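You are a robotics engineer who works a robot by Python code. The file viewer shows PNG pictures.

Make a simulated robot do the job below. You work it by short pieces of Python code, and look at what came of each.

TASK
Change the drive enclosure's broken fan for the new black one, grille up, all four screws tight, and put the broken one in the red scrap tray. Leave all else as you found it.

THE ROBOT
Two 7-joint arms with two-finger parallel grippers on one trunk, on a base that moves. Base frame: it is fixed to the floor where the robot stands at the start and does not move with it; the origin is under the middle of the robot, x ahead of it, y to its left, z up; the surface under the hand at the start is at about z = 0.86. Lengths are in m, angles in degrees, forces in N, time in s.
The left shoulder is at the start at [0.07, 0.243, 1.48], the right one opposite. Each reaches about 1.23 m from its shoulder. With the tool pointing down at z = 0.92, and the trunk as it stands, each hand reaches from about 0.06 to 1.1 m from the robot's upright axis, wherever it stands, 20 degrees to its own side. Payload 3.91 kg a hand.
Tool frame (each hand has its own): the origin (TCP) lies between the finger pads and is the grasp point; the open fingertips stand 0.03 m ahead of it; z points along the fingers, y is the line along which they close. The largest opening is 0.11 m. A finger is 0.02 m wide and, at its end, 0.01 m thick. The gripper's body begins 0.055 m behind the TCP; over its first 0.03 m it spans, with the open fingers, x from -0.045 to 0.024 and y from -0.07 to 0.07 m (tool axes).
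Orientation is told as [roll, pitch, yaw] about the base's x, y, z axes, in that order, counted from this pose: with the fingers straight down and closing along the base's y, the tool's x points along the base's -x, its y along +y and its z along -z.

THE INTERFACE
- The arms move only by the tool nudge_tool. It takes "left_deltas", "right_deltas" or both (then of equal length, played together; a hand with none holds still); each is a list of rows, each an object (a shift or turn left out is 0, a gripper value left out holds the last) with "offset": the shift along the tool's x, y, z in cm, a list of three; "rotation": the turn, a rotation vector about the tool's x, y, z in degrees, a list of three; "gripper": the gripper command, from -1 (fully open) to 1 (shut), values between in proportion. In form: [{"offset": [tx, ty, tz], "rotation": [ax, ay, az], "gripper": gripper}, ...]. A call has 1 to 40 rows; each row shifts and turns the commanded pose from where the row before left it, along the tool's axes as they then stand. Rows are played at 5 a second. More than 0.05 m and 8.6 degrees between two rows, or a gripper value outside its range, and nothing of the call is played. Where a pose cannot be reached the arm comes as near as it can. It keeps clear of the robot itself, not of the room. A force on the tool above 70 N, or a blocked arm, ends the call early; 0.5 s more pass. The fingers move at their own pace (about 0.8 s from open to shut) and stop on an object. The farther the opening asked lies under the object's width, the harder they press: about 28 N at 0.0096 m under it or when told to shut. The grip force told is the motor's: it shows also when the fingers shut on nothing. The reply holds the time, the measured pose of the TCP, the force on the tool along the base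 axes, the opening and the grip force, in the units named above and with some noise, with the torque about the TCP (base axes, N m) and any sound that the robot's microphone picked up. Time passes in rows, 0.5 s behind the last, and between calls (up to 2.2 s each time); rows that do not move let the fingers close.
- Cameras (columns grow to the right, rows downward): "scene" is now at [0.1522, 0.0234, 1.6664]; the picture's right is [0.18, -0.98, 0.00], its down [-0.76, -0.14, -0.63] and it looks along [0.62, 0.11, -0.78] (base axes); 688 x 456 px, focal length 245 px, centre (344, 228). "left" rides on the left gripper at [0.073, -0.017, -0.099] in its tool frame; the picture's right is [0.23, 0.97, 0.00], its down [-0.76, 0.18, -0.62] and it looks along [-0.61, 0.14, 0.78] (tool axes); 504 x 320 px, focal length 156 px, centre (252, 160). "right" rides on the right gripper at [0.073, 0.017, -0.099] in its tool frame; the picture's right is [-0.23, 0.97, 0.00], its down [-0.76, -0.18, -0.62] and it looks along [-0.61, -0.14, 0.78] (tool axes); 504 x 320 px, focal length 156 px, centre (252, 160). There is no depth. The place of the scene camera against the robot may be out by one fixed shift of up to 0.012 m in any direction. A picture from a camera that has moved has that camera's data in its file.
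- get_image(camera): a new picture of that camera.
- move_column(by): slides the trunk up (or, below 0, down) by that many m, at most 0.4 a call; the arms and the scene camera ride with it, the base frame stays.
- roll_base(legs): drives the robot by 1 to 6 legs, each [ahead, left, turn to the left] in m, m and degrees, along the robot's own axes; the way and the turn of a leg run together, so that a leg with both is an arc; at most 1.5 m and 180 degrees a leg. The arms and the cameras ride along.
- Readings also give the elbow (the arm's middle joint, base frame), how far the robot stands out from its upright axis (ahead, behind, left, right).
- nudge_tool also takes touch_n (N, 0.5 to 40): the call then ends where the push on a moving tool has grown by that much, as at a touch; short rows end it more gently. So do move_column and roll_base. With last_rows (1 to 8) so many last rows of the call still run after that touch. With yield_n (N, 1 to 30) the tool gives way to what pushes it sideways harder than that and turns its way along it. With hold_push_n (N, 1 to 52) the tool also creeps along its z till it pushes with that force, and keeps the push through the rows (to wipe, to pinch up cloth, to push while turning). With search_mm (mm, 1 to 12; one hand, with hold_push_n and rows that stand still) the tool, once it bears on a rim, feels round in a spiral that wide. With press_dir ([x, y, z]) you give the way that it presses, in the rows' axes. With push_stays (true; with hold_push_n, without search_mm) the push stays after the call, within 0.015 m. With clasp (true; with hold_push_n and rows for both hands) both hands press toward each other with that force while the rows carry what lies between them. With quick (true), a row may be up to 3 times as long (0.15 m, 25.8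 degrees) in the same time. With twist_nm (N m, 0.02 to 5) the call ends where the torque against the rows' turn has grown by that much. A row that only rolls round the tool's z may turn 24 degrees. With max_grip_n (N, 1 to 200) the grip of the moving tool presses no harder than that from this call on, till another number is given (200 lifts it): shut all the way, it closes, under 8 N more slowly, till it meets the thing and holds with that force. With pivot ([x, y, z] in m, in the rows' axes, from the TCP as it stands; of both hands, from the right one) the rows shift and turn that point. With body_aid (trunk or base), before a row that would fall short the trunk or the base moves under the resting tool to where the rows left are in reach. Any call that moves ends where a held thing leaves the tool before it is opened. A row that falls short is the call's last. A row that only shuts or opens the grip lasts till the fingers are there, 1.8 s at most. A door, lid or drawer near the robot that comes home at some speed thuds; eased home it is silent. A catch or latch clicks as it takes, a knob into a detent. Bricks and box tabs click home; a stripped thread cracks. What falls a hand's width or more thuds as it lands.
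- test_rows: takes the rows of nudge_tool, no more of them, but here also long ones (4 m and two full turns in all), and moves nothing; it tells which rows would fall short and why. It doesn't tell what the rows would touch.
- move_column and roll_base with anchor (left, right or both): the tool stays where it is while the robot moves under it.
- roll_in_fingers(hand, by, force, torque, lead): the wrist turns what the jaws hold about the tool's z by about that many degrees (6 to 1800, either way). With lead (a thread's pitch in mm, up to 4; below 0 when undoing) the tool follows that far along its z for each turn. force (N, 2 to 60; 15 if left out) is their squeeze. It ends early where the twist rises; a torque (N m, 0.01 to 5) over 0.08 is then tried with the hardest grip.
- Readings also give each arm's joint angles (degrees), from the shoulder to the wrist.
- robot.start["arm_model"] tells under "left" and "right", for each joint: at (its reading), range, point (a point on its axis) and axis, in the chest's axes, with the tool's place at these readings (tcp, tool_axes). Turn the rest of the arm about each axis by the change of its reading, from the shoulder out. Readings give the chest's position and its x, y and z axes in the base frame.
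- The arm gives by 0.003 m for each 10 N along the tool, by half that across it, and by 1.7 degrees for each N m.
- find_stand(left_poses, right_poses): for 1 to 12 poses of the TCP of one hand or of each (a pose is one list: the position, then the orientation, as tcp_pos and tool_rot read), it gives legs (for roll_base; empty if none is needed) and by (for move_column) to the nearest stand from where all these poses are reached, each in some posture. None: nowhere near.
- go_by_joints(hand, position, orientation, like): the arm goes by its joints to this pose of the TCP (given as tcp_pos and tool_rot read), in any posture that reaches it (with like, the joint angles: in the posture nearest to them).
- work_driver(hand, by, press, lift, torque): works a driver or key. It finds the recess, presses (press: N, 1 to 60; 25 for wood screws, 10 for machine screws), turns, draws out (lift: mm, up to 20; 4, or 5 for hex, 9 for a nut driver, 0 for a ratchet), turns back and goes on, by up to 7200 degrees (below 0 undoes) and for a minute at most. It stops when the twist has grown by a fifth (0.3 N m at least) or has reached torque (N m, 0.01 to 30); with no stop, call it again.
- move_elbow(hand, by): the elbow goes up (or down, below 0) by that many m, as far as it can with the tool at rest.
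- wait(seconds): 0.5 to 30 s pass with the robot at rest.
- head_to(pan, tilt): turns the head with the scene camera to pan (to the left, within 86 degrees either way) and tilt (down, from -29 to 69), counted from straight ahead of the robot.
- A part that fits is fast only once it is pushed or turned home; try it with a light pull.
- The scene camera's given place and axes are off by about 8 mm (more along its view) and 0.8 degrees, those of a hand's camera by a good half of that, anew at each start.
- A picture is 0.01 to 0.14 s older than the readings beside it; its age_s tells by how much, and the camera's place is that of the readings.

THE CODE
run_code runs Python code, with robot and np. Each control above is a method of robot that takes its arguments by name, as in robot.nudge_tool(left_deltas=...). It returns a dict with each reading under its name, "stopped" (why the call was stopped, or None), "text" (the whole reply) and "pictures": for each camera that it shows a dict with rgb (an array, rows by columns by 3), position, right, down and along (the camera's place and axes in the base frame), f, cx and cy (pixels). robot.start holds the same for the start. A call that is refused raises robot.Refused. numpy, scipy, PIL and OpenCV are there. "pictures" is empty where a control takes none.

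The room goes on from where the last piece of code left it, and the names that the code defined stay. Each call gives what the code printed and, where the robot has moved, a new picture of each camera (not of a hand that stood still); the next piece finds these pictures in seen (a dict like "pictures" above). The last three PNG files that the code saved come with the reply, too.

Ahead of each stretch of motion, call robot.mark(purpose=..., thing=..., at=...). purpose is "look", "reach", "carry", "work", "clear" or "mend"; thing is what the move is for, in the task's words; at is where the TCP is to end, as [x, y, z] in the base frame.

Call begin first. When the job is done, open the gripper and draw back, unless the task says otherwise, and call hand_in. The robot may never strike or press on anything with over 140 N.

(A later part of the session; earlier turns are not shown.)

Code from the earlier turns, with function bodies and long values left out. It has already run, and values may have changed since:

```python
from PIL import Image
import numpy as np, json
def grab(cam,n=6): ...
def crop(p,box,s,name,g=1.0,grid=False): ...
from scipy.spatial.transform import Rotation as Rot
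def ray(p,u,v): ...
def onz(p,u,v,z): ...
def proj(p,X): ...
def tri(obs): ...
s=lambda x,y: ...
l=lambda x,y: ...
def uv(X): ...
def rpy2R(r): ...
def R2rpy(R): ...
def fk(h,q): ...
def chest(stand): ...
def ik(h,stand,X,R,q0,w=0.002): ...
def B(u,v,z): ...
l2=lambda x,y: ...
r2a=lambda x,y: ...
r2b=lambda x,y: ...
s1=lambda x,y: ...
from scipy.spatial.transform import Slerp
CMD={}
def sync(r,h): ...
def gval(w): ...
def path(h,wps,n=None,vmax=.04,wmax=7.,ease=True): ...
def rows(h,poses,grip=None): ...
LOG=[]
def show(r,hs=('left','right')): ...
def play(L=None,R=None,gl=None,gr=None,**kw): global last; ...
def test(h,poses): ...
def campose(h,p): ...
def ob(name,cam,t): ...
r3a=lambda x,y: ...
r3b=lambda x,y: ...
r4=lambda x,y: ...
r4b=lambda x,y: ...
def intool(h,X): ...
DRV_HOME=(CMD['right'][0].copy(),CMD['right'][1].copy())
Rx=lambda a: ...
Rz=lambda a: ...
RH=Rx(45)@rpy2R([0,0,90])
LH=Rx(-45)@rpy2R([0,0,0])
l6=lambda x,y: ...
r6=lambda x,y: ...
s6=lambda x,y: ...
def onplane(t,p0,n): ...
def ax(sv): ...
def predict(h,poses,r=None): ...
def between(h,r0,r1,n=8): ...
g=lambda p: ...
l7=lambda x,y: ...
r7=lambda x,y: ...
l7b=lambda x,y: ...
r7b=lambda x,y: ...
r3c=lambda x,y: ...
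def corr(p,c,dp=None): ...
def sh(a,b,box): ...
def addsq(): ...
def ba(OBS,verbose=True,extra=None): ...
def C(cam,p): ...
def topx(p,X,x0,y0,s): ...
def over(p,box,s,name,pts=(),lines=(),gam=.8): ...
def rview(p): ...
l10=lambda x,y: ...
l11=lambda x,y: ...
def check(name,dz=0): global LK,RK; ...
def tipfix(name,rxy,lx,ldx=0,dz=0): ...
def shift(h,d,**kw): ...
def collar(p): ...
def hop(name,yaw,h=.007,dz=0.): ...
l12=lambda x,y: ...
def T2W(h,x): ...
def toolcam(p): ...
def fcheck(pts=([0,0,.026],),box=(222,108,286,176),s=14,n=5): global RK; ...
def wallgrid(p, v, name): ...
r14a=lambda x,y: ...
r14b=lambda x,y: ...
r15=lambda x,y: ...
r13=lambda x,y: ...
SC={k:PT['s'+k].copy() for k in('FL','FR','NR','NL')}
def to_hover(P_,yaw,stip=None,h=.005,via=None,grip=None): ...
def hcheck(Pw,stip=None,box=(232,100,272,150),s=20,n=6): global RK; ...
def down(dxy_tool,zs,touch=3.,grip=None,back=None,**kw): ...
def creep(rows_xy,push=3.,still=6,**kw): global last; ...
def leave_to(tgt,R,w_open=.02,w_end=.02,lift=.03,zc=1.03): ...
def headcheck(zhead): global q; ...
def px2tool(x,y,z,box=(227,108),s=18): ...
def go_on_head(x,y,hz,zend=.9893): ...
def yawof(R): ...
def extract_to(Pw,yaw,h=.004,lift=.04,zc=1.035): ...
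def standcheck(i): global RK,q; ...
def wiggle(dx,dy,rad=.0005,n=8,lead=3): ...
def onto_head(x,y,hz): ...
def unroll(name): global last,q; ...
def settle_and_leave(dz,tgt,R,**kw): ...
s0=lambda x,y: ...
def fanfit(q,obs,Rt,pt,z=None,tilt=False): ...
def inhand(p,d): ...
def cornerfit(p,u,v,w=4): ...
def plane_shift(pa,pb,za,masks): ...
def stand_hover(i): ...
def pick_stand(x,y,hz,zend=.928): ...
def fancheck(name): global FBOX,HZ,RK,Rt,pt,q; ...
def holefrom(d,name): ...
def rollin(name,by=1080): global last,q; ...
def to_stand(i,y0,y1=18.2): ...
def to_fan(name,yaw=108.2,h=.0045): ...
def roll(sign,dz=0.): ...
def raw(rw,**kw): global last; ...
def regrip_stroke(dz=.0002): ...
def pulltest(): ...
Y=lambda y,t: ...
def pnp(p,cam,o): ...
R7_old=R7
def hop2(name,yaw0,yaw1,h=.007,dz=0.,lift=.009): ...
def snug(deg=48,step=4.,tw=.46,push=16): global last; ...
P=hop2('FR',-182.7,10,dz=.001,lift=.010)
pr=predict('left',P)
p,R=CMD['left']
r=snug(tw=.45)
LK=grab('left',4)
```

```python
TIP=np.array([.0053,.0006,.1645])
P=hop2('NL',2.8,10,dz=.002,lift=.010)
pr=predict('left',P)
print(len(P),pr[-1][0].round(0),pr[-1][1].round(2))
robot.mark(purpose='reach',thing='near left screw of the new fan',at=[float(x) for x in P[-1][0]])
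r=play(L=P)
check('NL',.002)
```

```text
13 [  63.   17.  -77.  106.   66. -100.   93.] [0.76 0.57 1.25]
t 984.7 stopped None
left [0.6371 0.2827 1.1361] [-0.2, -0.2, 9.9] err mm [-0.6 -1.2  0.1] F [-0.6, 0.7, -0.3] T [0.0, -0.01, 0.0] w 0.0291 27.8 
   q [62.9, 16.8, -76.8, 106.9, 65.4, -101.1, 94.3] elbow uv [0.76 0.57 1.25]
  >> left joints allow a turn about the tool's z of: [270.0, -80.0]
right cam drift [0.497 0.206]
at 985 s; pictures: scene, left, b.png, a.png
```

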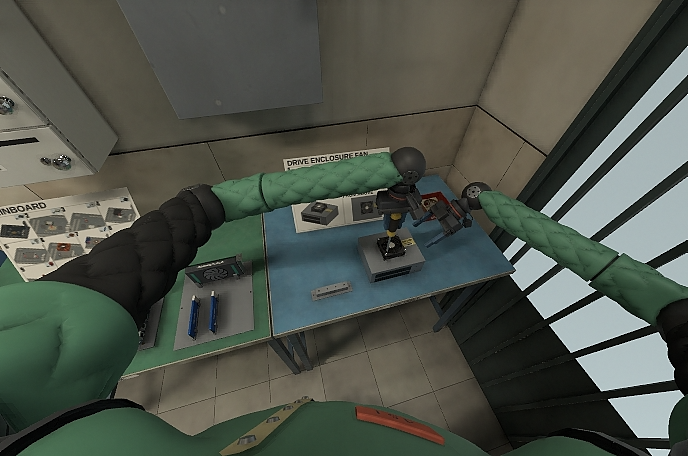

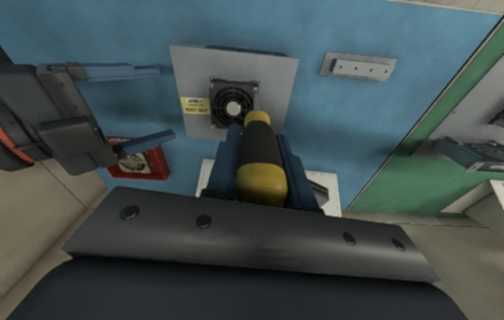

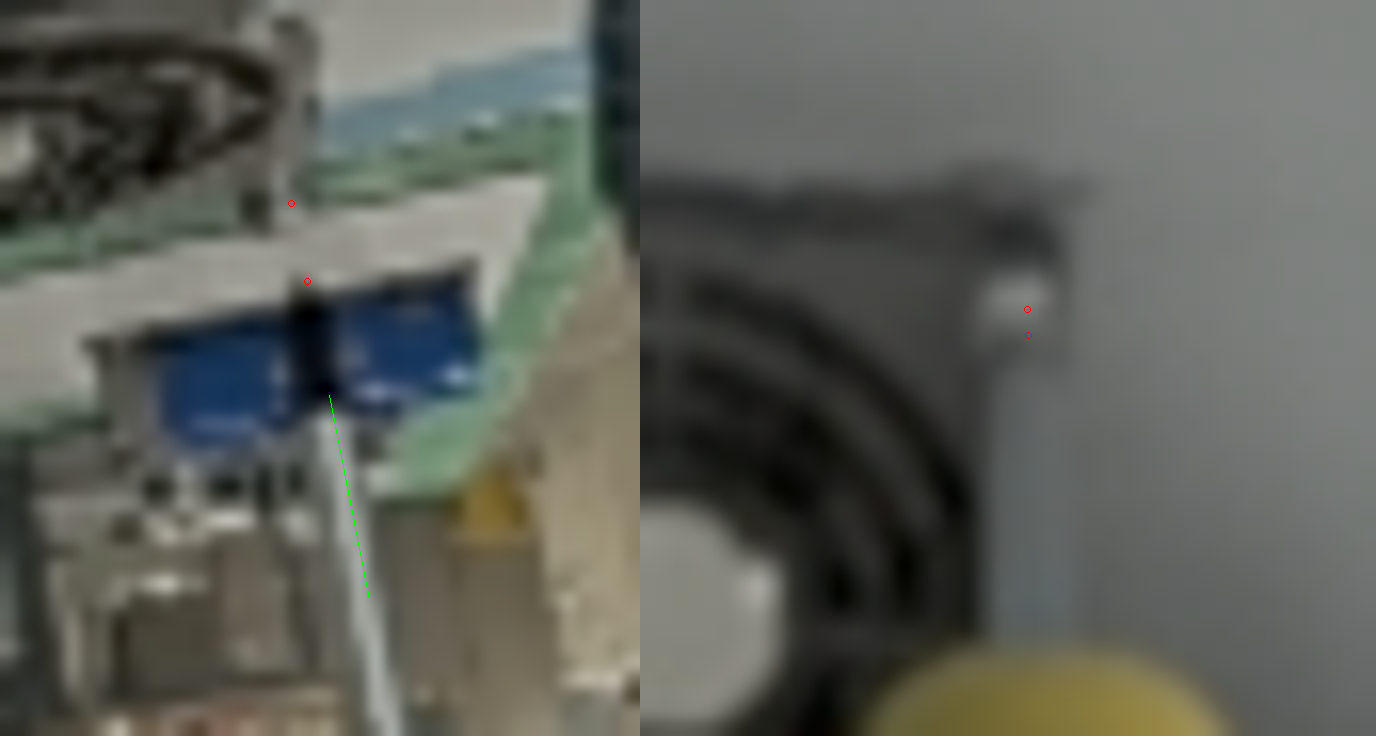

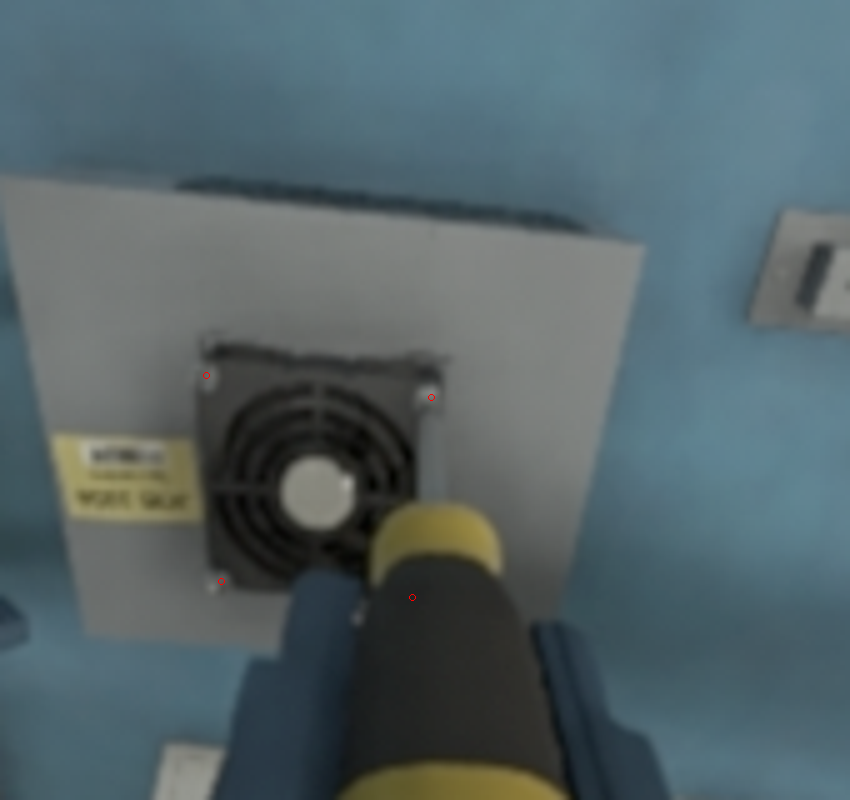

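```python
robot.mark(purpose='work',thing='near left screw of the new fan',at=[0.633,0.2836,1.125])
r=robot.work_driver(hand='left',by=1440,press=14,lift=4,torque=0.46)
last=r;LOG.append(r);show(r,['left']);sync(r,'left')
check('NL',0)
```

```text
t 1040.4 stopped None
left [0.6305 0.2839 1.1303] [-0.2, -1.6, 130.8] err mm [-7.2 -0.  -5.7] F [0.4, -0.2, -2.2] T [-0.03, 0.02, -0.03] w 0.0291 28.2 
   q [81.7, 17.2, -97.8, 106.6, 79.8, -83.8, -138.7] elbow uv [0.8  0.56 1.4 ]
  >> turned: 513.0
right cam drift [0.238 0.059]
at 1040 s; pictures: scene, left, b.png, a.png
```

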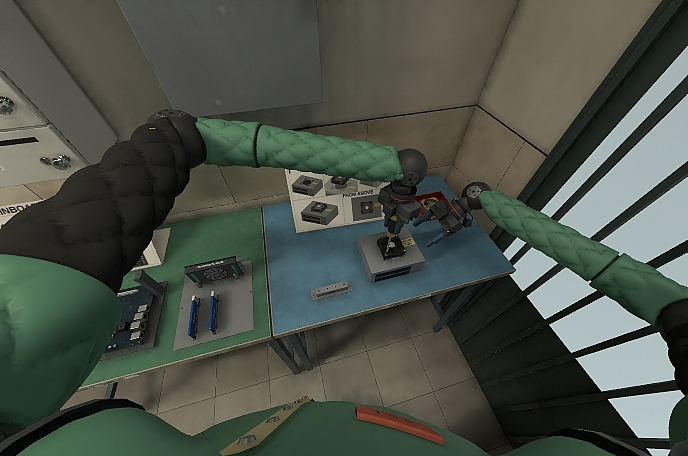

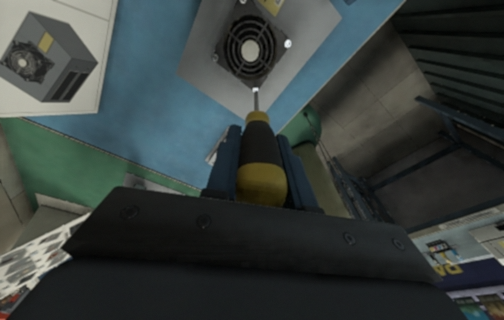

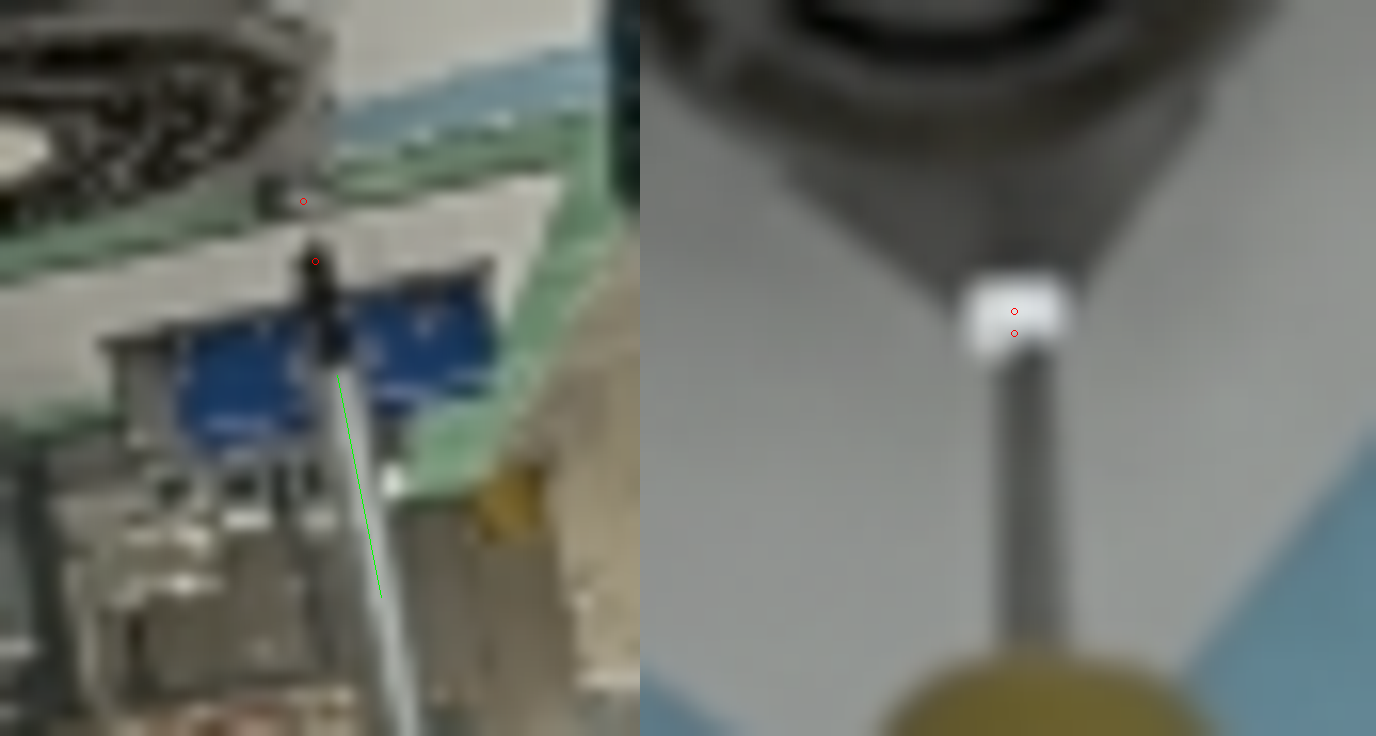

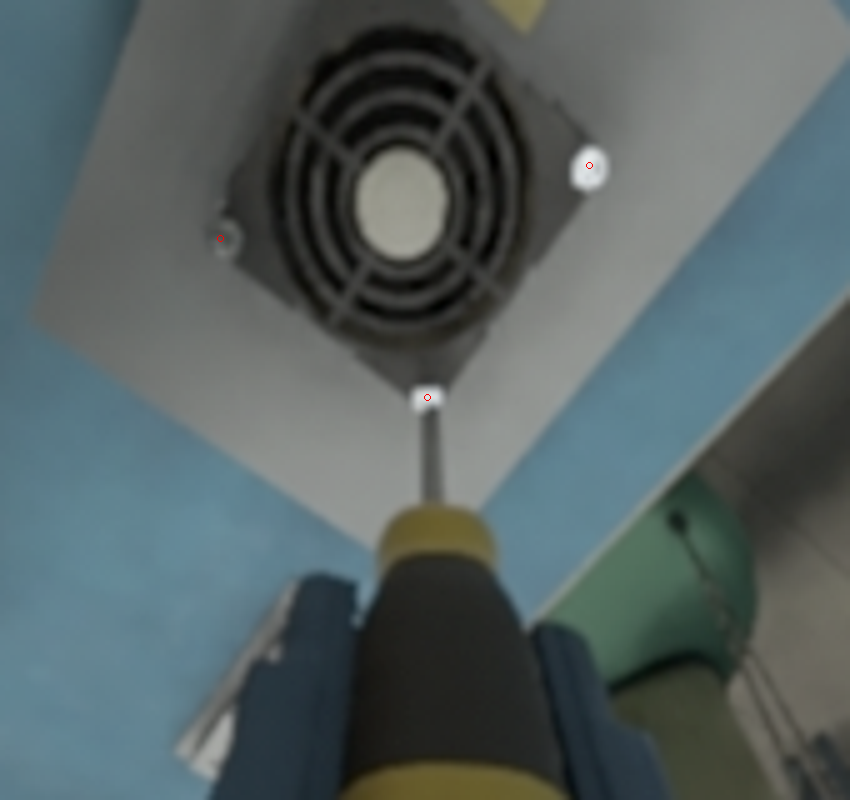

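```python
robot.mark(purpose='work',thing='near left screw of the new fan',at=[0.6315,0.2836,1.125])
r=robot.work_driver(hand='left',by=1080,press=14,lift=4,torque=0.46)
last=r;LOG.append(r);show(r,['left']);sync(r,'left')
check('NL',0)
```

```text
t 1063.9 stopped the twist has grown
left [0.6323 0.2822 1.1243] [-0.1, -1.8, -54.4] err mm [ 1.8 -1.7 -6. ] F [0.0, 0.0, -1.7] T [0.03, 0.03, 0.02] w 0.0291 28.0 
   q [71.7, 18.6, -87.7, 107.7, 70.9, -90.1, 34.0] elbow uv [0.78 0.58 1.32]
  >> turned: 365.0
  >> stopped: the twist has grown
right cam drift [0.981 0.377]
at 1064 s; pictures: scene, left, b.png, a.png
```

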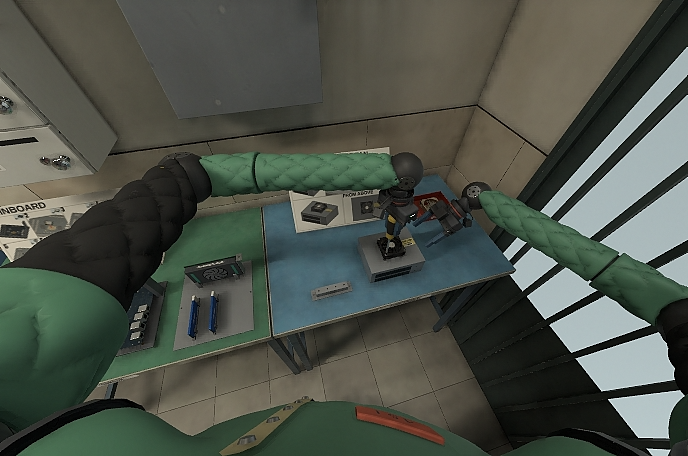

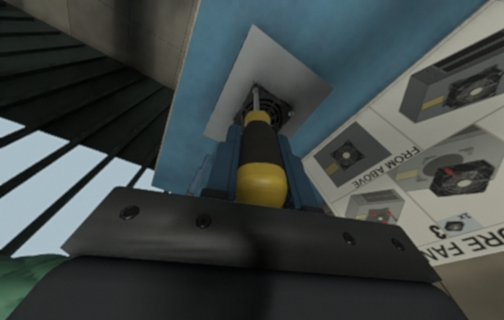

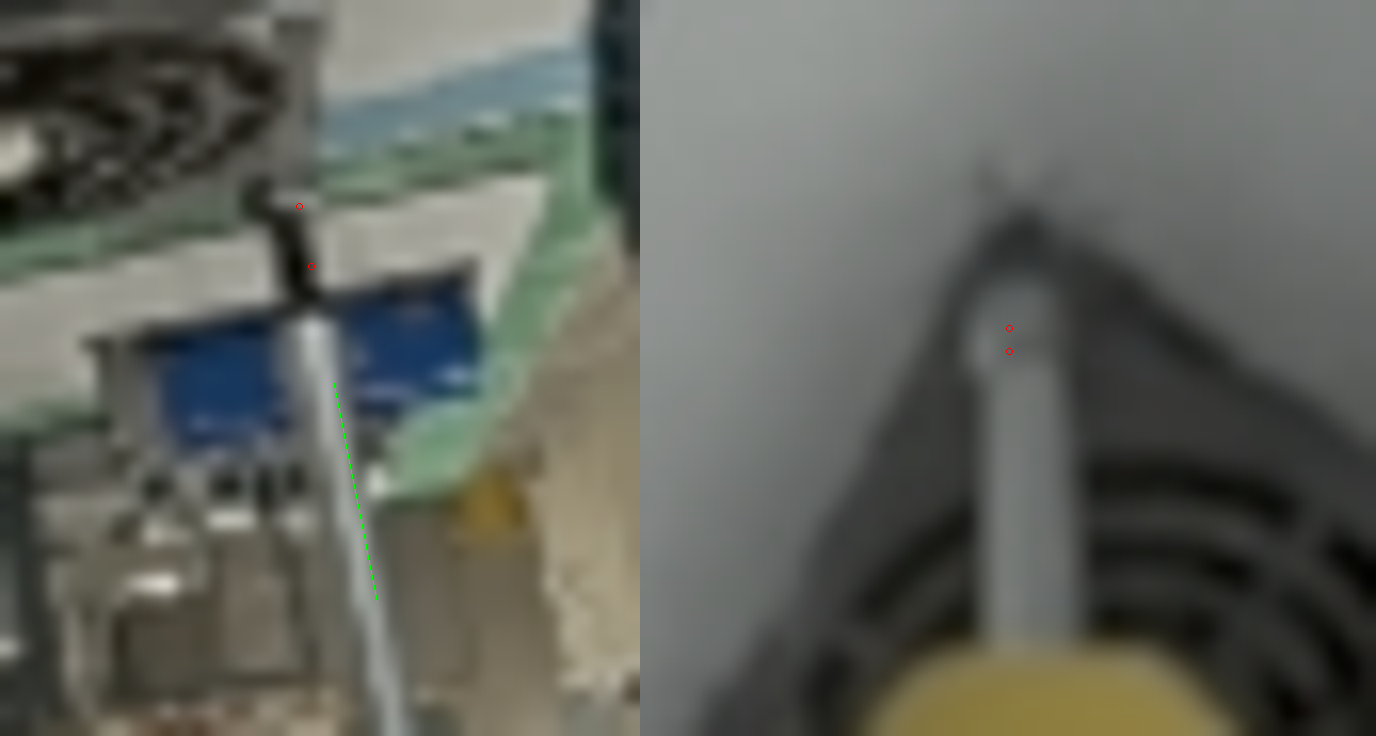

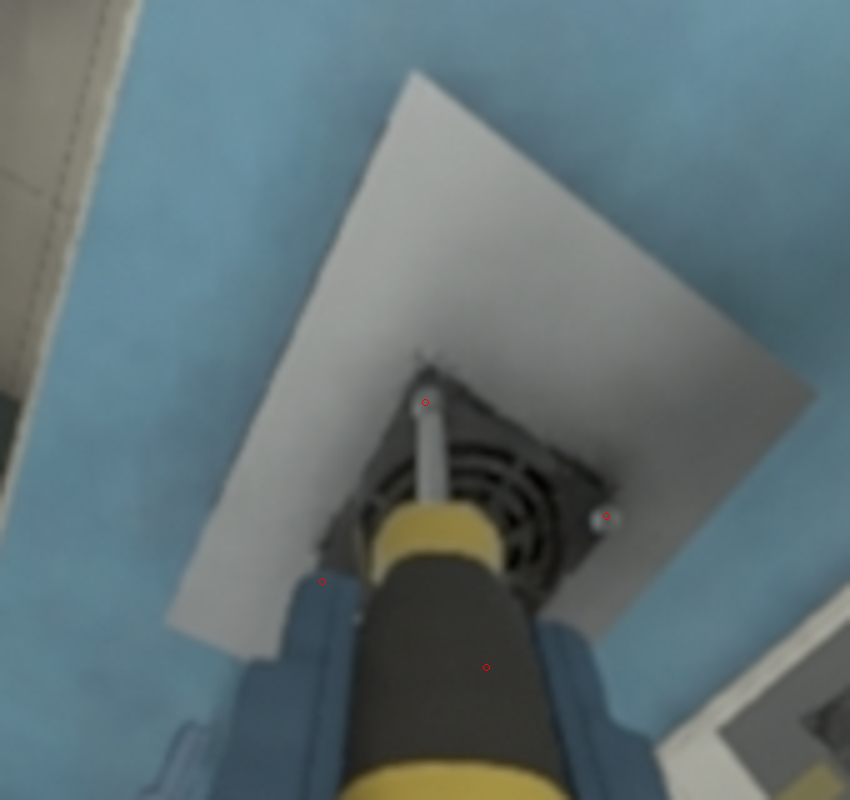

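```python
robot.mark(purpose='work',thing='near left screw of the new fan',at=[0.6323,0.2825,1.1243])
r=snug(tw=.46)
LK=grab('left',4);print(collar(LK))
```

```text
t 1065.4 stopped stopped in row 6 (left hand): the torque grew by the amount asked; the commanded pose is now the measured one
left [0.6333 0.2825 1.1235] [-0.3, -1.7, -60.2] err mm [ 1.   0.3 -0.8] F [-0.2, -0.2, 0.3] T [0.09, 0.08, 0.01] w 0.0291 27.7 
   q [71.8, 18.6, -87.8, 107.6, 71.4, -89.8, 28.2] elbow uv [0.78 0.58 1.32]
  >> left joints allow a turn about the tool's z of: [200.0, -160.0]
  >> stopped in row 6 (left hand): the torque grew by the amount asked; the commanded pose is now the measured one
(110.86, 256.73)
at 1065 s; pictures: scene, left
```

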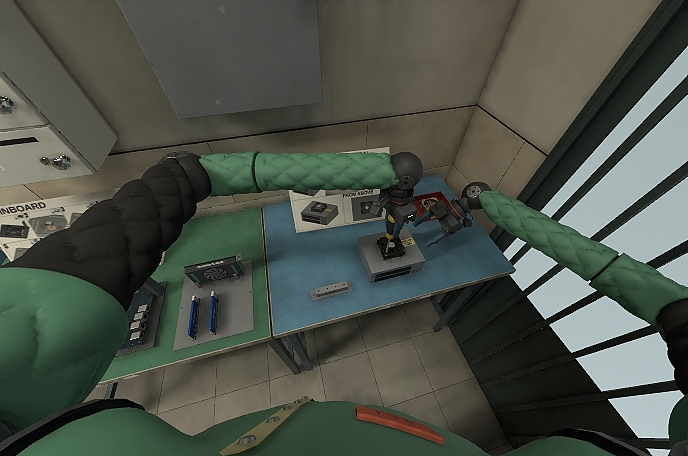

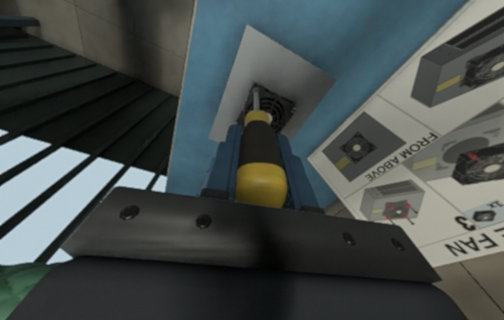

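```python
TIP=np.array([.0053,.0006,.1635])
axd=np.array([.0053-.0008,0,.1635]);axd/=np.linalg.norm(axd)
tiltd=np.degrees(np.arctan2(axd[0],axd[2]));print('tilt',tiltd)
LH3=LH@Rot.from_euler('y',-tiltd,degrees=True).as_matrix()
pL=np.array([.6500,.5230,1.1020])
COL=np.array([.0020,.0003,.046])
colW=pL+LH3@COL;print('axis',LH3@axd,'collar',colW)
pRh=colW-RH@np.array([0,0,.0165]);print('right grip',pRh)
pRpre=pRh-RH[:,2]*.062
# left, planned at the tip
p0,R0_=CMD['left'];t0=p0+R0_@TIP;t1=pL+LH3@TIP
sl=Slerp([0,1],Rot.from_matrix([R0_,LH3]))
PL=[(p0+[0,0,.004],R0_),(p0+[0,0,.013],R0_)]
N=13;w=np.ones(N);w[0]=.6;w[-1]=.3;w[-2]=.7;s_=np.cumsum(w)/w.sum()
ta=t0+[0,0,.013]
for a in s_:
    R=sl(a).as_matrix();t=ta+(t1-ta)*a;t[2]+=.022*np.sin(np.pi*a)
    PL.append((t-R@TIP,R))
q0,Q0=CMD['right']
slr=Slerp([0,1],Rot.from_matrix([Q0,RH]))
PR=[(q0,Q0)]*3+path('right',[(q0+[-.004,.015,.045],slr(.15).as_matrix()),(np.array([.672,.29,1.135]),slr(.6).as_matrix()),(pRpre+[0,-.03,.012],RH),(pRpre,RH)],vmax=.028)
n=max(len(PL),len(PR));PLx=PL+[PL[-1]]*(n-len(PL));print(len(PL),len(PR))
def body(p,R,side,drv=False,w=.06):
    pts=[[x,y,z] for x in(-.045,0,.024) for y in(-.07,-.035,0,.035,.07) for z in(-.055,-.085)]
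    pts+=[[x,s*(w/2+d),z] for x in(-.01,.01) for s in(-1,1) for d in(0,.012) for z in(.03,.015,0,-.02,-.04)]
    pts+=[[x,y,z] for x in(.05,.095) for y in(-.04,0,.04) for z in(-.085,-.125)]
    pts+=[[.05*np.cos(t),.05*np.sin(t),z] for t in np.arange(0,6.28,.785) for z in(-.12,-.17,-.22,-.27)]
    if drv: pts+=[[.003,0,z] for z in np.arange(0,.17,.01)]
    return p+np.array(pts)@R.T
prl=predict('left',PLx);prr=predict('right',PR)
for i in range(n):
    A=body(*PLx[i],'l',True,.029);Bq=body(*PR[i],'r')
    d=np.linalg.norm(A[:,None]-Bq[None],axis=2).min()
    print(i,'L',PLx[i][0].round(3),'tipz',(PLx[i][0]+PLx[i][1]@TIP)[2].round(3),'R',PR[i][0].round(3),'minz',Bq[:,2].min().round(3),'gap',d.round(3),'elb',prl[i][1].round(2),prr[i][1].round(2))
print(prl[-1][0].round(0),prr[-1][0].round(0))
print(robot.test_rows(left_deltas=rows('left',PLx),right_deltas=rows('right',PR))['text'])
```

```text
tilt 1.5765500551837317
axis [ 0.     -0.7071 -0.7071] collar [0.6493 0.4907 1.0692]
right grip [0.6493 0.479  1.0809]
15 18
0 L [0.633 0.282 1.128] tipz 0.964 R [0.712 0.141 1.01 ] minz 0.982 gap 0.13 elb [0.78 0.57 1.32] [ 0.24 -0.33  1.21]
1 L [0.633 0.282 1.136] tipz 0.973 R [0.712 0.141 1.01 ] minz 0.982 gap 0.13 elb [0.78 0.57 1.32] [ 0.24 -0.33  1.21]
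2 L [0.637 0.295 1.141] tipz 0.977 R [0.712 0.141 1.01 ] minz 0.982 gap 0.136 elb [0.78 0.59 1.32] [ 0.24 -0.33  1.21]
3 L [0.644 0.316 1.146] tipz 0.984 R [0.711 0.144 1.024] minz 0.996 gap 0.143 elb [0.78 0.62 1.32] [ 0.24 -0.33  1.22]
4 L [0.649 0.338 1.151] tipz 0.99 R [0.709 0.152 1.049] minz 1.021 gap 0.147 elb [0.77 0.65 1.31] [ 0.24 -0.34  1.23]
5 L [0.653 0.359 1.154] tipz 0.995 R [0.705 0.165 1.068] minz 1.04 gap 0.148 elb [0.77 0.68 1.3 ] [ 0.24 -0.34  1.23]
6 L [0.657 0.381 1.154] tipz 0.999 R [0.7   0.183 1.086] minz 1.058 gap 0.145 elb [0.76 0.71 1.29] [ 0.24 -0.34  1.23]
7 L [0.659 0.403 1.152] tipz 1.001 R [0.694 0.205 1.103] minz 1.075 gap 0.14 elb [0.75 0.74 1.29] [ 0.25 -0.34  1.23]
8 L [0.66  0.424 1.148] tipz 1.002 R [0.687 0.23  1.118] minz 1.09 gap 0.135 elb [0.73 0.77 1.28] [ 0.25 -0.34  1.23]
9 L [0.66  0.445 1.142] tipz 1.001 R [0.68  0.256 1.129] minz 1.1 gap 0.127 elb [0.72 0.8  1.27] [ 0.26 -0.33  1.23]
10 L [0.659 0.466 1.134] tipz 0.999 R [0.674 0.281 1.134] minz 1.106 gap 0.119 elb [0.7  0.83 1.27] [ 0.28 -0.33  1.23]
11 L [0.657 0.485 1.125] tipz 0.995 R [0.668 0.306 1.135] minz 1.107 gap 0.113 elb [0.68 0.85 1.26] [ 0.29 -0.32  1.22]
12 L [0.654 0.505 1.114] tipz 0.991 R [0.661 0.332 1.136] minz 1.108 gap 0.106 elb [0.67 0.88 1.26] [ 0.3  -0.31  1.21]
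13 L [0.651 0.518 1.106] tipz 0.987 R [0.655 0.359 1.136] minz 1.108 gap 0.094 elb [0.65 0.89 1.26] [ 0.31 -0.3   1.21]
14 L [0.65  0.523 1.102] tipz 0.986 R [0.651 0.385 1.137] minz 1.108 gap 0.075 elb [0.65 0.9  1.26] [ 0.33 -0.29  1.2 ]
15 L [0.65  0.523 1.102] tipz 0.986 R [0.649 0.411 1.136] minz 1.108 gap 0.053 elb [0.65 0.9  1.26] [ 0.34 -0.27  1.19]
16 L [0.65  0.523 1.102] tipz 0.986 R [0.649 0.428 1.129] minz 1.1 gap 0.036 elb [0.65 0.9  1.26] [ 0.35 -0.26  1.19]
17 L [0.65  0.523 1.102] tipz 0.986 R [0.649 0.435 1.125] minz 1.096 gap 0.029 elb [0.65 0.9  1.26] [ 0.36 -0.26  1.18]
[ 47.  53. -65. 115.  91. -53.  47.] [ 47.  37. -64. 114.  78. -60. -27.]
every row is in reach
at 1065 s; pictures: scene
```

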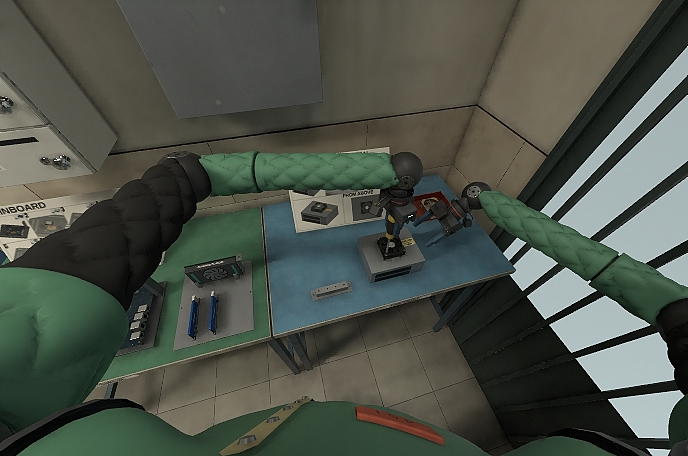

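```python
RK=grab('right',10)
q=rview(RK);u,v=proj(q,np.mean(list(SC.values()),0));print(u,v)
box=(int(u)-65,int(v)-50,int(u)+65,int(v)+35)
a=crop(RK,box,9,'a.png',.7).rotate(180);b=crop(R7_old,box,9,'b.png',.7).rotate(180)
im=Image.new('RGB',(a.width,a.height*2));im.paste(a,(0,0));im.paste(b,(0,a.height));im.save('b.png')
import os;os.remove('a.png')
```

```text
257.2008091994493 137.05027025649838
at 1065 s; pictures: b.png
```

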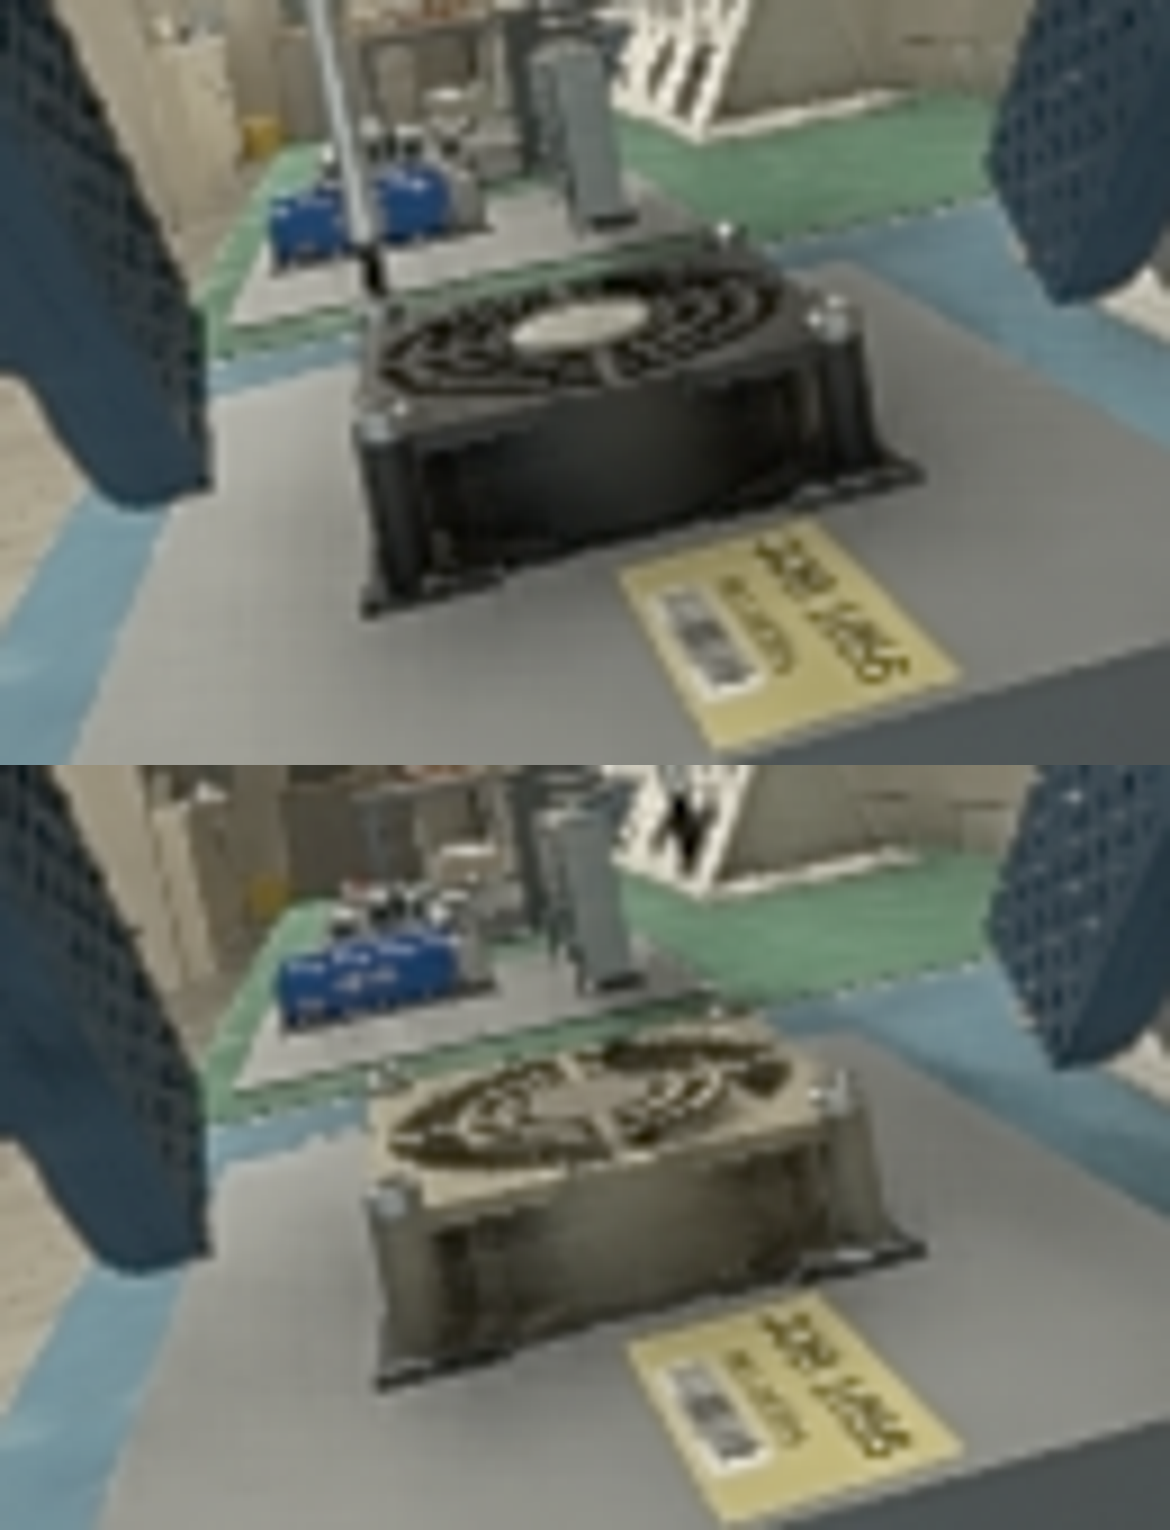

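```python
robot.mark(purpose='carry',thing='screwdriver, to the right hand to lay it back',at=[float(x) for x in pL])
r=play(L=PLx,R=PR,gr=[None]*4+[gval(.06)]*(len(PR)-4))
RK=grab('right',4);LK=grab('left',4)
pl_,Rl_=np.array(r['left_tcp_pos']),rpy2R(r['left_tool_rot'])
axis=[pl_+Rl_@(COL+axd*t) for t in(-.08,-.046,0,.016,.1175)]
a=over(C('right',RK),(150,40,350,260),5,'a.png',pts=axis,lines=[(CMD['right'][0],pRh+RH[:,2]*.0165)])
b=over(C('left',LK),(150,40,350,260),5,'b.png',pts=axis)
```

```text
t 1070.1 stopped None
left [0.65   0.5238 1.1025] [-45.1, -1.3, 1.2] err mm [0.  0.8 0.5] F [0.5, -0.3, -1.3] T [0.0, 0.05, 0.0] w 0.0291 27.6 
   q [47.2, 52.7, -65.5, 116.4, 88.8, -52.5, 49.6] elbow uv [0.65 0.91 1.25]
right [0.6494 0.4378 1.1232] [0.0, -45.5, 89.5] err mm [ 0.1  2.6 -1.5] F [-0.2, 0.1, -0.2] T [0.01, 0.01, 0.03] w 0.0596 0.0 
   q [46.4, 37.6, -62.5, 114.9, 77.7, -59.5, -27.4] elbow uv [ 0.35 -0.25  1.19]
  >> left joints allow a turn about the tool's z of: [220.0, -120.0]
  >> right joints allow a turn about the tool's z of: [220.0, -140.0]
at 1070 s; pictures: scene, right, left, a.png, b.png
```

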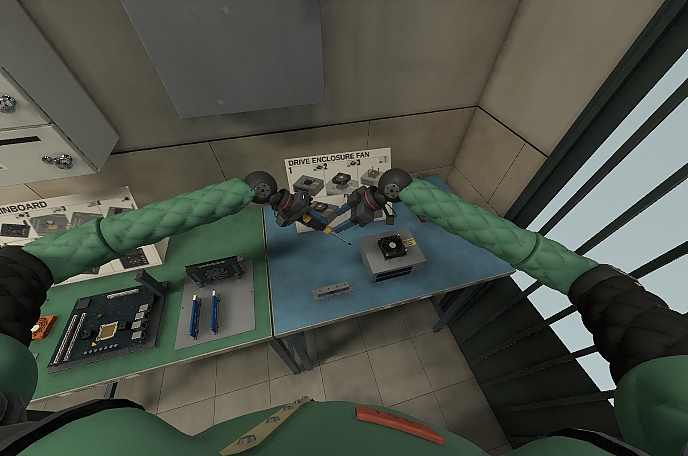

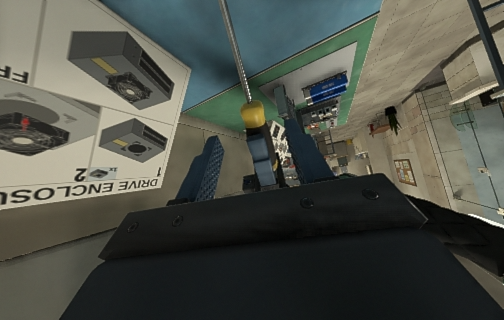

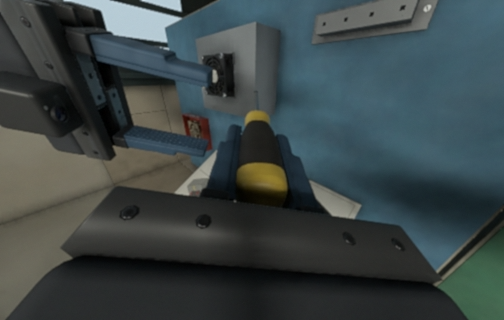

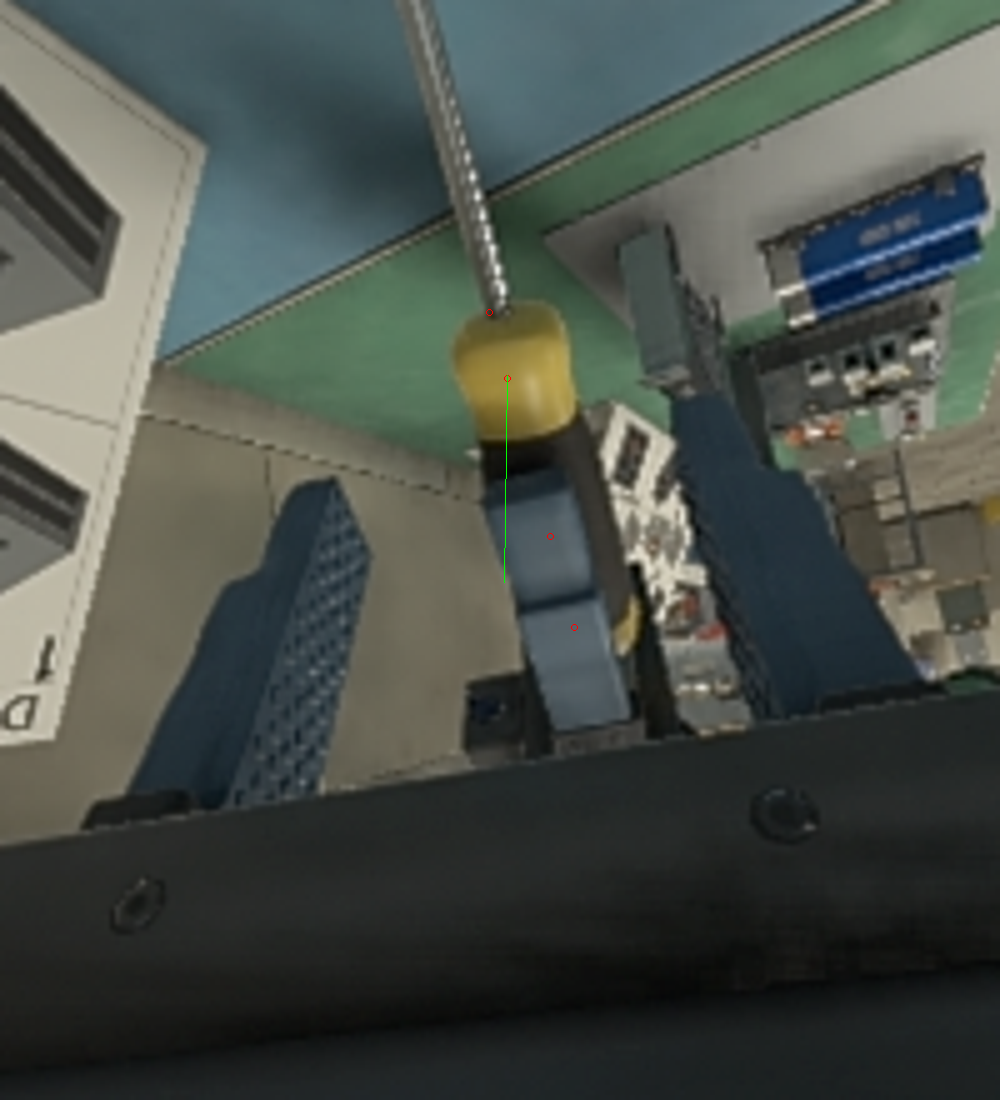

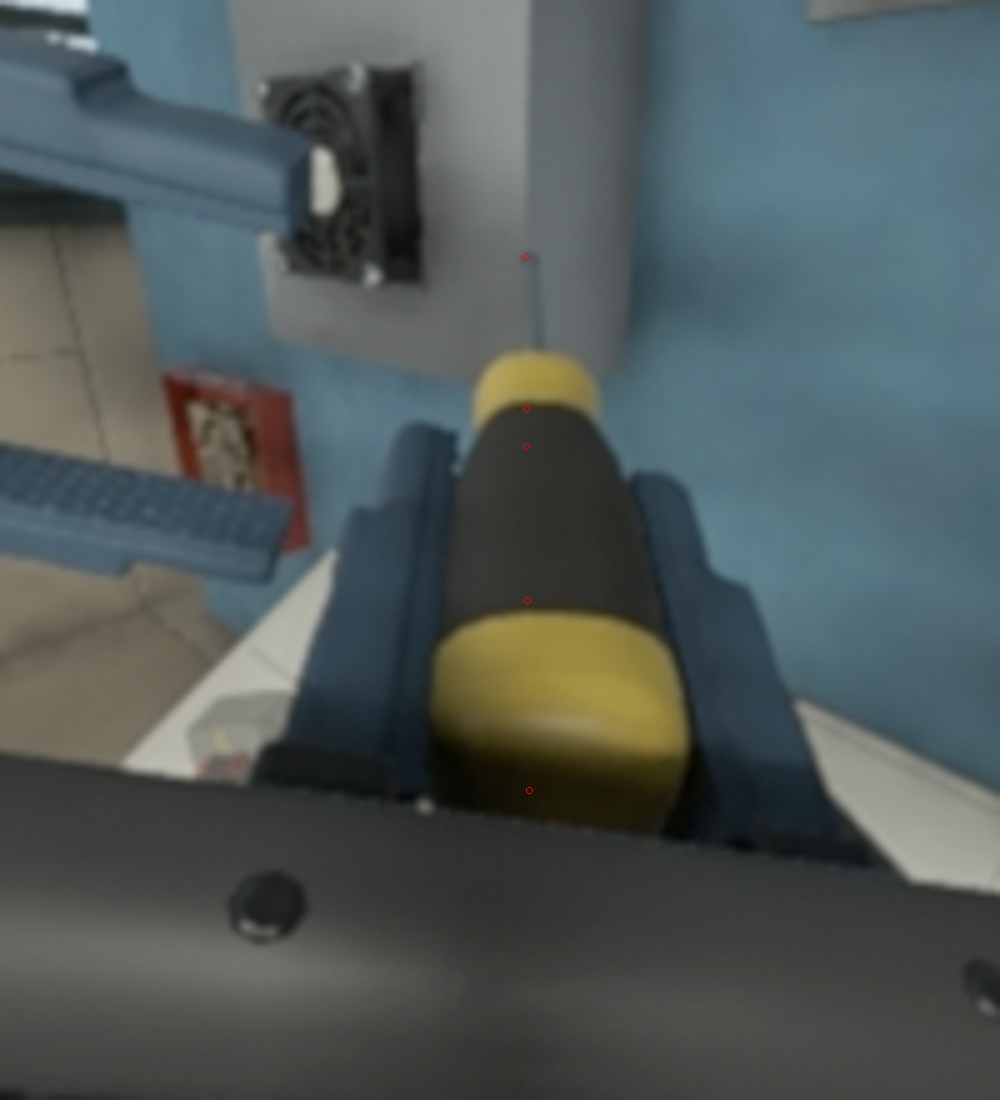

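```python
CMD['right'][0]=CMD['right'][0]+np.array([0,.0024,-.0014])
tg=pRh+[-.0015,.0003,.0003]
robot.mark(purpose='reach',thing='screwdriver, at its collar',at=[float(x) for x in tg])
P=path('right',[(tg,RH)],vmax=.018)
r=play(R=P+[P[-1]]*3,gr=[None]*(len(P)-1)+[gval(.04),1,1,1])
show(r,['left'])
```

```text
t 1072.5 stopped None
right [0.6485 0.4806 1.0827] [0.5, -45.5, 89.4] err mm [0.7 1.3 1.5] F [-1.1, 0.5, 0.9] T [0.09, -0.02, 0.13] w 0.0268 27.8 
   q [44.9, 33.2, -64.9, 111.4, 73.6, -57.9, -27.1] elbow uv [ 0.36 -0.22  1.16]
  >> right joints allow a turn about the tool's z of: [220.0, -150.0]
t 1072.5 stopped None
left [0.6501 0.5237 1.1023] [-45.1, -1.3, 1.3] err mm [0.1 0.7 0.3] F [0.8, -0.1, -1.5] T [-0.02, -0.02, -0.02] w 0.0291 28.2 
   q [47.2, 52.7, -65.5, 116.4, 88.7, -52.5, 49.7] elbow uv [0.65 0.91 1.25]
  >> right joints allow a turn about the tool's z of: [220.0, -150.0]
at 1073 s; pictures: scene, right
```

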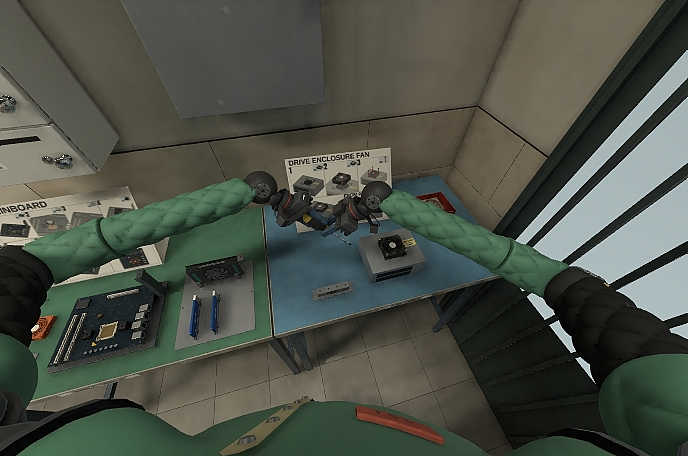

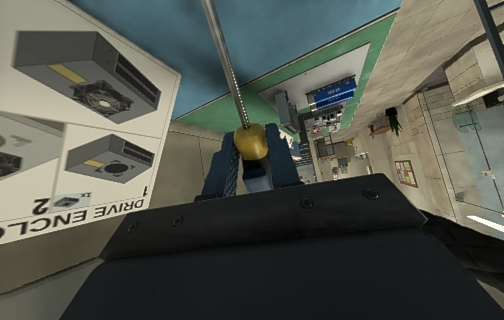

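```python
p0,R0_=CMD['left'];zl=LH[:,2]
RE=rpy2R([0,0,0]);sl=Slerp([0,1],Rot.from_matrix([R0_,RE]))
PL=[(p0,R0_)]*3+path('left',[(p0-zl*.05,R0_),(p0-zl*.105,R0_),(np.array([.625,.70,1.20]),sl(.5).as_matrix()),(np.array([.60,.80,1.19]),RE)],vmax=.026)
hp,hR=DRV_HOME;slr=Slerp([0,1],Rot.from_matrix([RH,hR]))
q0=CMD['right'][0]
PR=[(q0,RH)]*8+path('right',[(np.array([.672,.535,1.02]),slr(.6).as_matrix()),(hp+[-.001,-.003,.065],hR),(hp+[0,0,.022],hR)],vmax=.024)
n=max(len(PL),len(PR));PLx=PL+[PL[-1]]*(n-len(PL));PRx=PR+[PR[-1]]*(n-len(PR))
prl=predict('left',PLx);prr=predict('right',PRx)
ok=True
for i in range(n):
    A=body(*PLx[i],'l',False,.06);Bq=body(*PRx[i],'r',False,.027)
    D_=PRx[i][0]+np.array([[x,0,.018] for x in np.arange(-.09,.121,.01)])@PRx[i][1].T
    d=np.linalg.norm(A[:,None]-Bq[None],axis=2).min();d2=np.linalg.norm(A[:,None]-D_[None],axis=2).min()
    print(i,'L',PLx[i][0].round(3),'R',PRx[i][0].round(3),'tip',D_[-1].round(3),uv(D_[-1]).round(3),'gap',d.round(3),d2.round(3),'elb',prl[i][1].round(2),prr[i][1].round(2))
print(prl[-1][0].round(0),prr[-1][0].round(0))
print(robot.test_rows(left_deltas=rows('left',PLx),right_deltas=rows('right',PRx))['text'])
print(uv(SC['FL']),uv(SC['NL']))
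```

```text
0 L [0.65  0.523 1.102] R [0.648 0.479 1.081] tip [0.648 0.407 0.984] [0.741 0.19  0.984] gap 0.008 0.011 elb [0.65 0.9  1.25] [ 0.37 -0.22  1.16]
1 L [0.65  0.523 1.102] R [0.648 0.479 1.081] tip [0.648 0.407 0.984] [0.741 0.19  0.984] gap 0.008 0.011 elb [0.65 0.9  1.25] [ 0.37 -0.22  1.16]
2 L [0.65  0.523 1.102] R [0.648 0.479 1.081] tip [0.648 0.407 0.984] [0.741 0.19  0.984] gap 0.008 0.011 elb [0.65 0.9  1.25] [ 0.37 -0.22  1.16]
3 L [0.65  0.531 1.11 ] R [0.648 0.479 1.081] tip [0.648 0.407 0.984] [0.741 0.19  0.984] gap 0.019 0.022 elb [0.65 0.91 1.26] [ 0.37 -0.22  1.16]
4 L [0.65  0.548 1.127] R [0.648 0.479 1.081] tip [0.648 0.407 0.984] [0.741 0.19  0.984] gap 0.031 0.029 elb [0.64 0.92 1.27] [ 0.37 -0.22  1.16]
5 L [0.65  0.564 1.144] R [0.648 0.479 1.081] tip [0.648 0.407 0.984] [0.741 0.19  0.984] gap 0.042 0.029 elb [0.64 0.93 1.28] [ 0.37 -0.22  1.16]
6 L [0.65  0.58  1.163] R [0.648 0.479 1.081] tip [0.648 0.407 0.984] [0.741 0.19  0.984] gap 0.061 0.028 elb [0.64 0.94 1.29] [ 0.37 -0.22  1.16]
7 L [0.65  0.598 1.176] R [0.648 0.479 1.081] tip [0.648 0.407 0.984] [0.741 0.19  0.984] gap 0.082 0.043 elb [0.63 0.96 1.3 ] [ 0.37 -0.22  1.16]
8 L [0.648 0.618 1.184] R [0.651 0.486 1.075] tip [0.652 0.409 0.981] [0.746 0.19  0.981] gap 0.094 0.061 elb [0.63 0.96 1.32] [ 0.38 -0.21  1.16]
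9 L [0.643 0.64  1.191] R [0.657 0.5   1.061] tip [0.66  0.413 0.977] [0.754 0.191 0.977] gap 0.102 0.081 elb [0.63 0.97 1.33] [ 0.41 -0.2   1.17]
10 L [0.636 0.663 1.196] R [0.663 0.514 1.047] tip [0.667 0.417 0.973] [0.763 0.193 0.973] gap 0.112 0.11 elb [0.62 0.98 1.35] [ 0.44 -0.18  1.18]
11 L [0.629 0.687 1.199] R [0.669 0.527 1.031] tip [0.674 0.423 0.969] [0.771 0.196 0.969] gap 0.116 0.142 elb [0.62 0.99 1.36] [ 0.46 -0.16  1.18]
12 L [0.623 0.709 1.2  ] R [0.674 0.539 1.015] tip [0.681 0.429 0.964] [0.78  0.2   0.964] gap 0.121 0.168 elb [0.61 1.   1.37] [ 0.48 -0.14  1.19]
13 L [0.617 0.732 1.199] R [0.679 0.553 0.997] tip [0.688 0.439 0.957] [0.79  0.208 0.957] gap 0.124 0.194 elb [0.6  1.01 1.38] [ 0.5  -0.11  1.19]
14 L [0.611 0.754 1.198] R [0.684 0.566 0.978] tip [0.695 0.449 0.949] [0.799 0.215 0.949] gap 0.11 0.219 elb [0.6  1.01 1.39] [ 0.52 -0.09  1.2 ]
15 L [0.606 0.777 1.195] R [0.687 0.574 0.958] tip [0.699 0.455 0.94 ] [0.804 0.219 0.94 ] gap 0.1 0.246 elb [0.59 1.02 1.39] [ 0.53 -0.07  1.2 ]
16 L [0.602 0.793 1.192] R [0.688 0.576 0.937] tip [0.7   0.457 0.919] [0.806 0.221 0.919] gap 0.113 0.267 elb [0.59 1.02 1.4 ] [ 0.53 -0.06  1.19]
17 L [0.6  0.8  1.19] R [0.688 0.577 0.921] tip [0.7   0.457 0.903] [0.806 0.222 0.903] gap 0.123 0.281 elb [0.59 1.02 1.4 ] [ 0.53 -0.05  1.18]
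18 L [0.6  0.8  1.19] R [0.688 0.577 0.914] tip [0.7   0.458 0.896] [0.806 0.222 0.896] gap 0.126 0.288 elb [0.59 1.02 1.4 ] [ 0.53 -0.05  1.18]
[ 60.  72. -68. 123.  79. -89.  49.] [ 56.  10. -87.  82.  57. -83. -22.]
every row is in reach
[0.7601 0.0773 0.9624] [0.6888 0.0767 0.9625]
at 1073 s; pictures: scene
```

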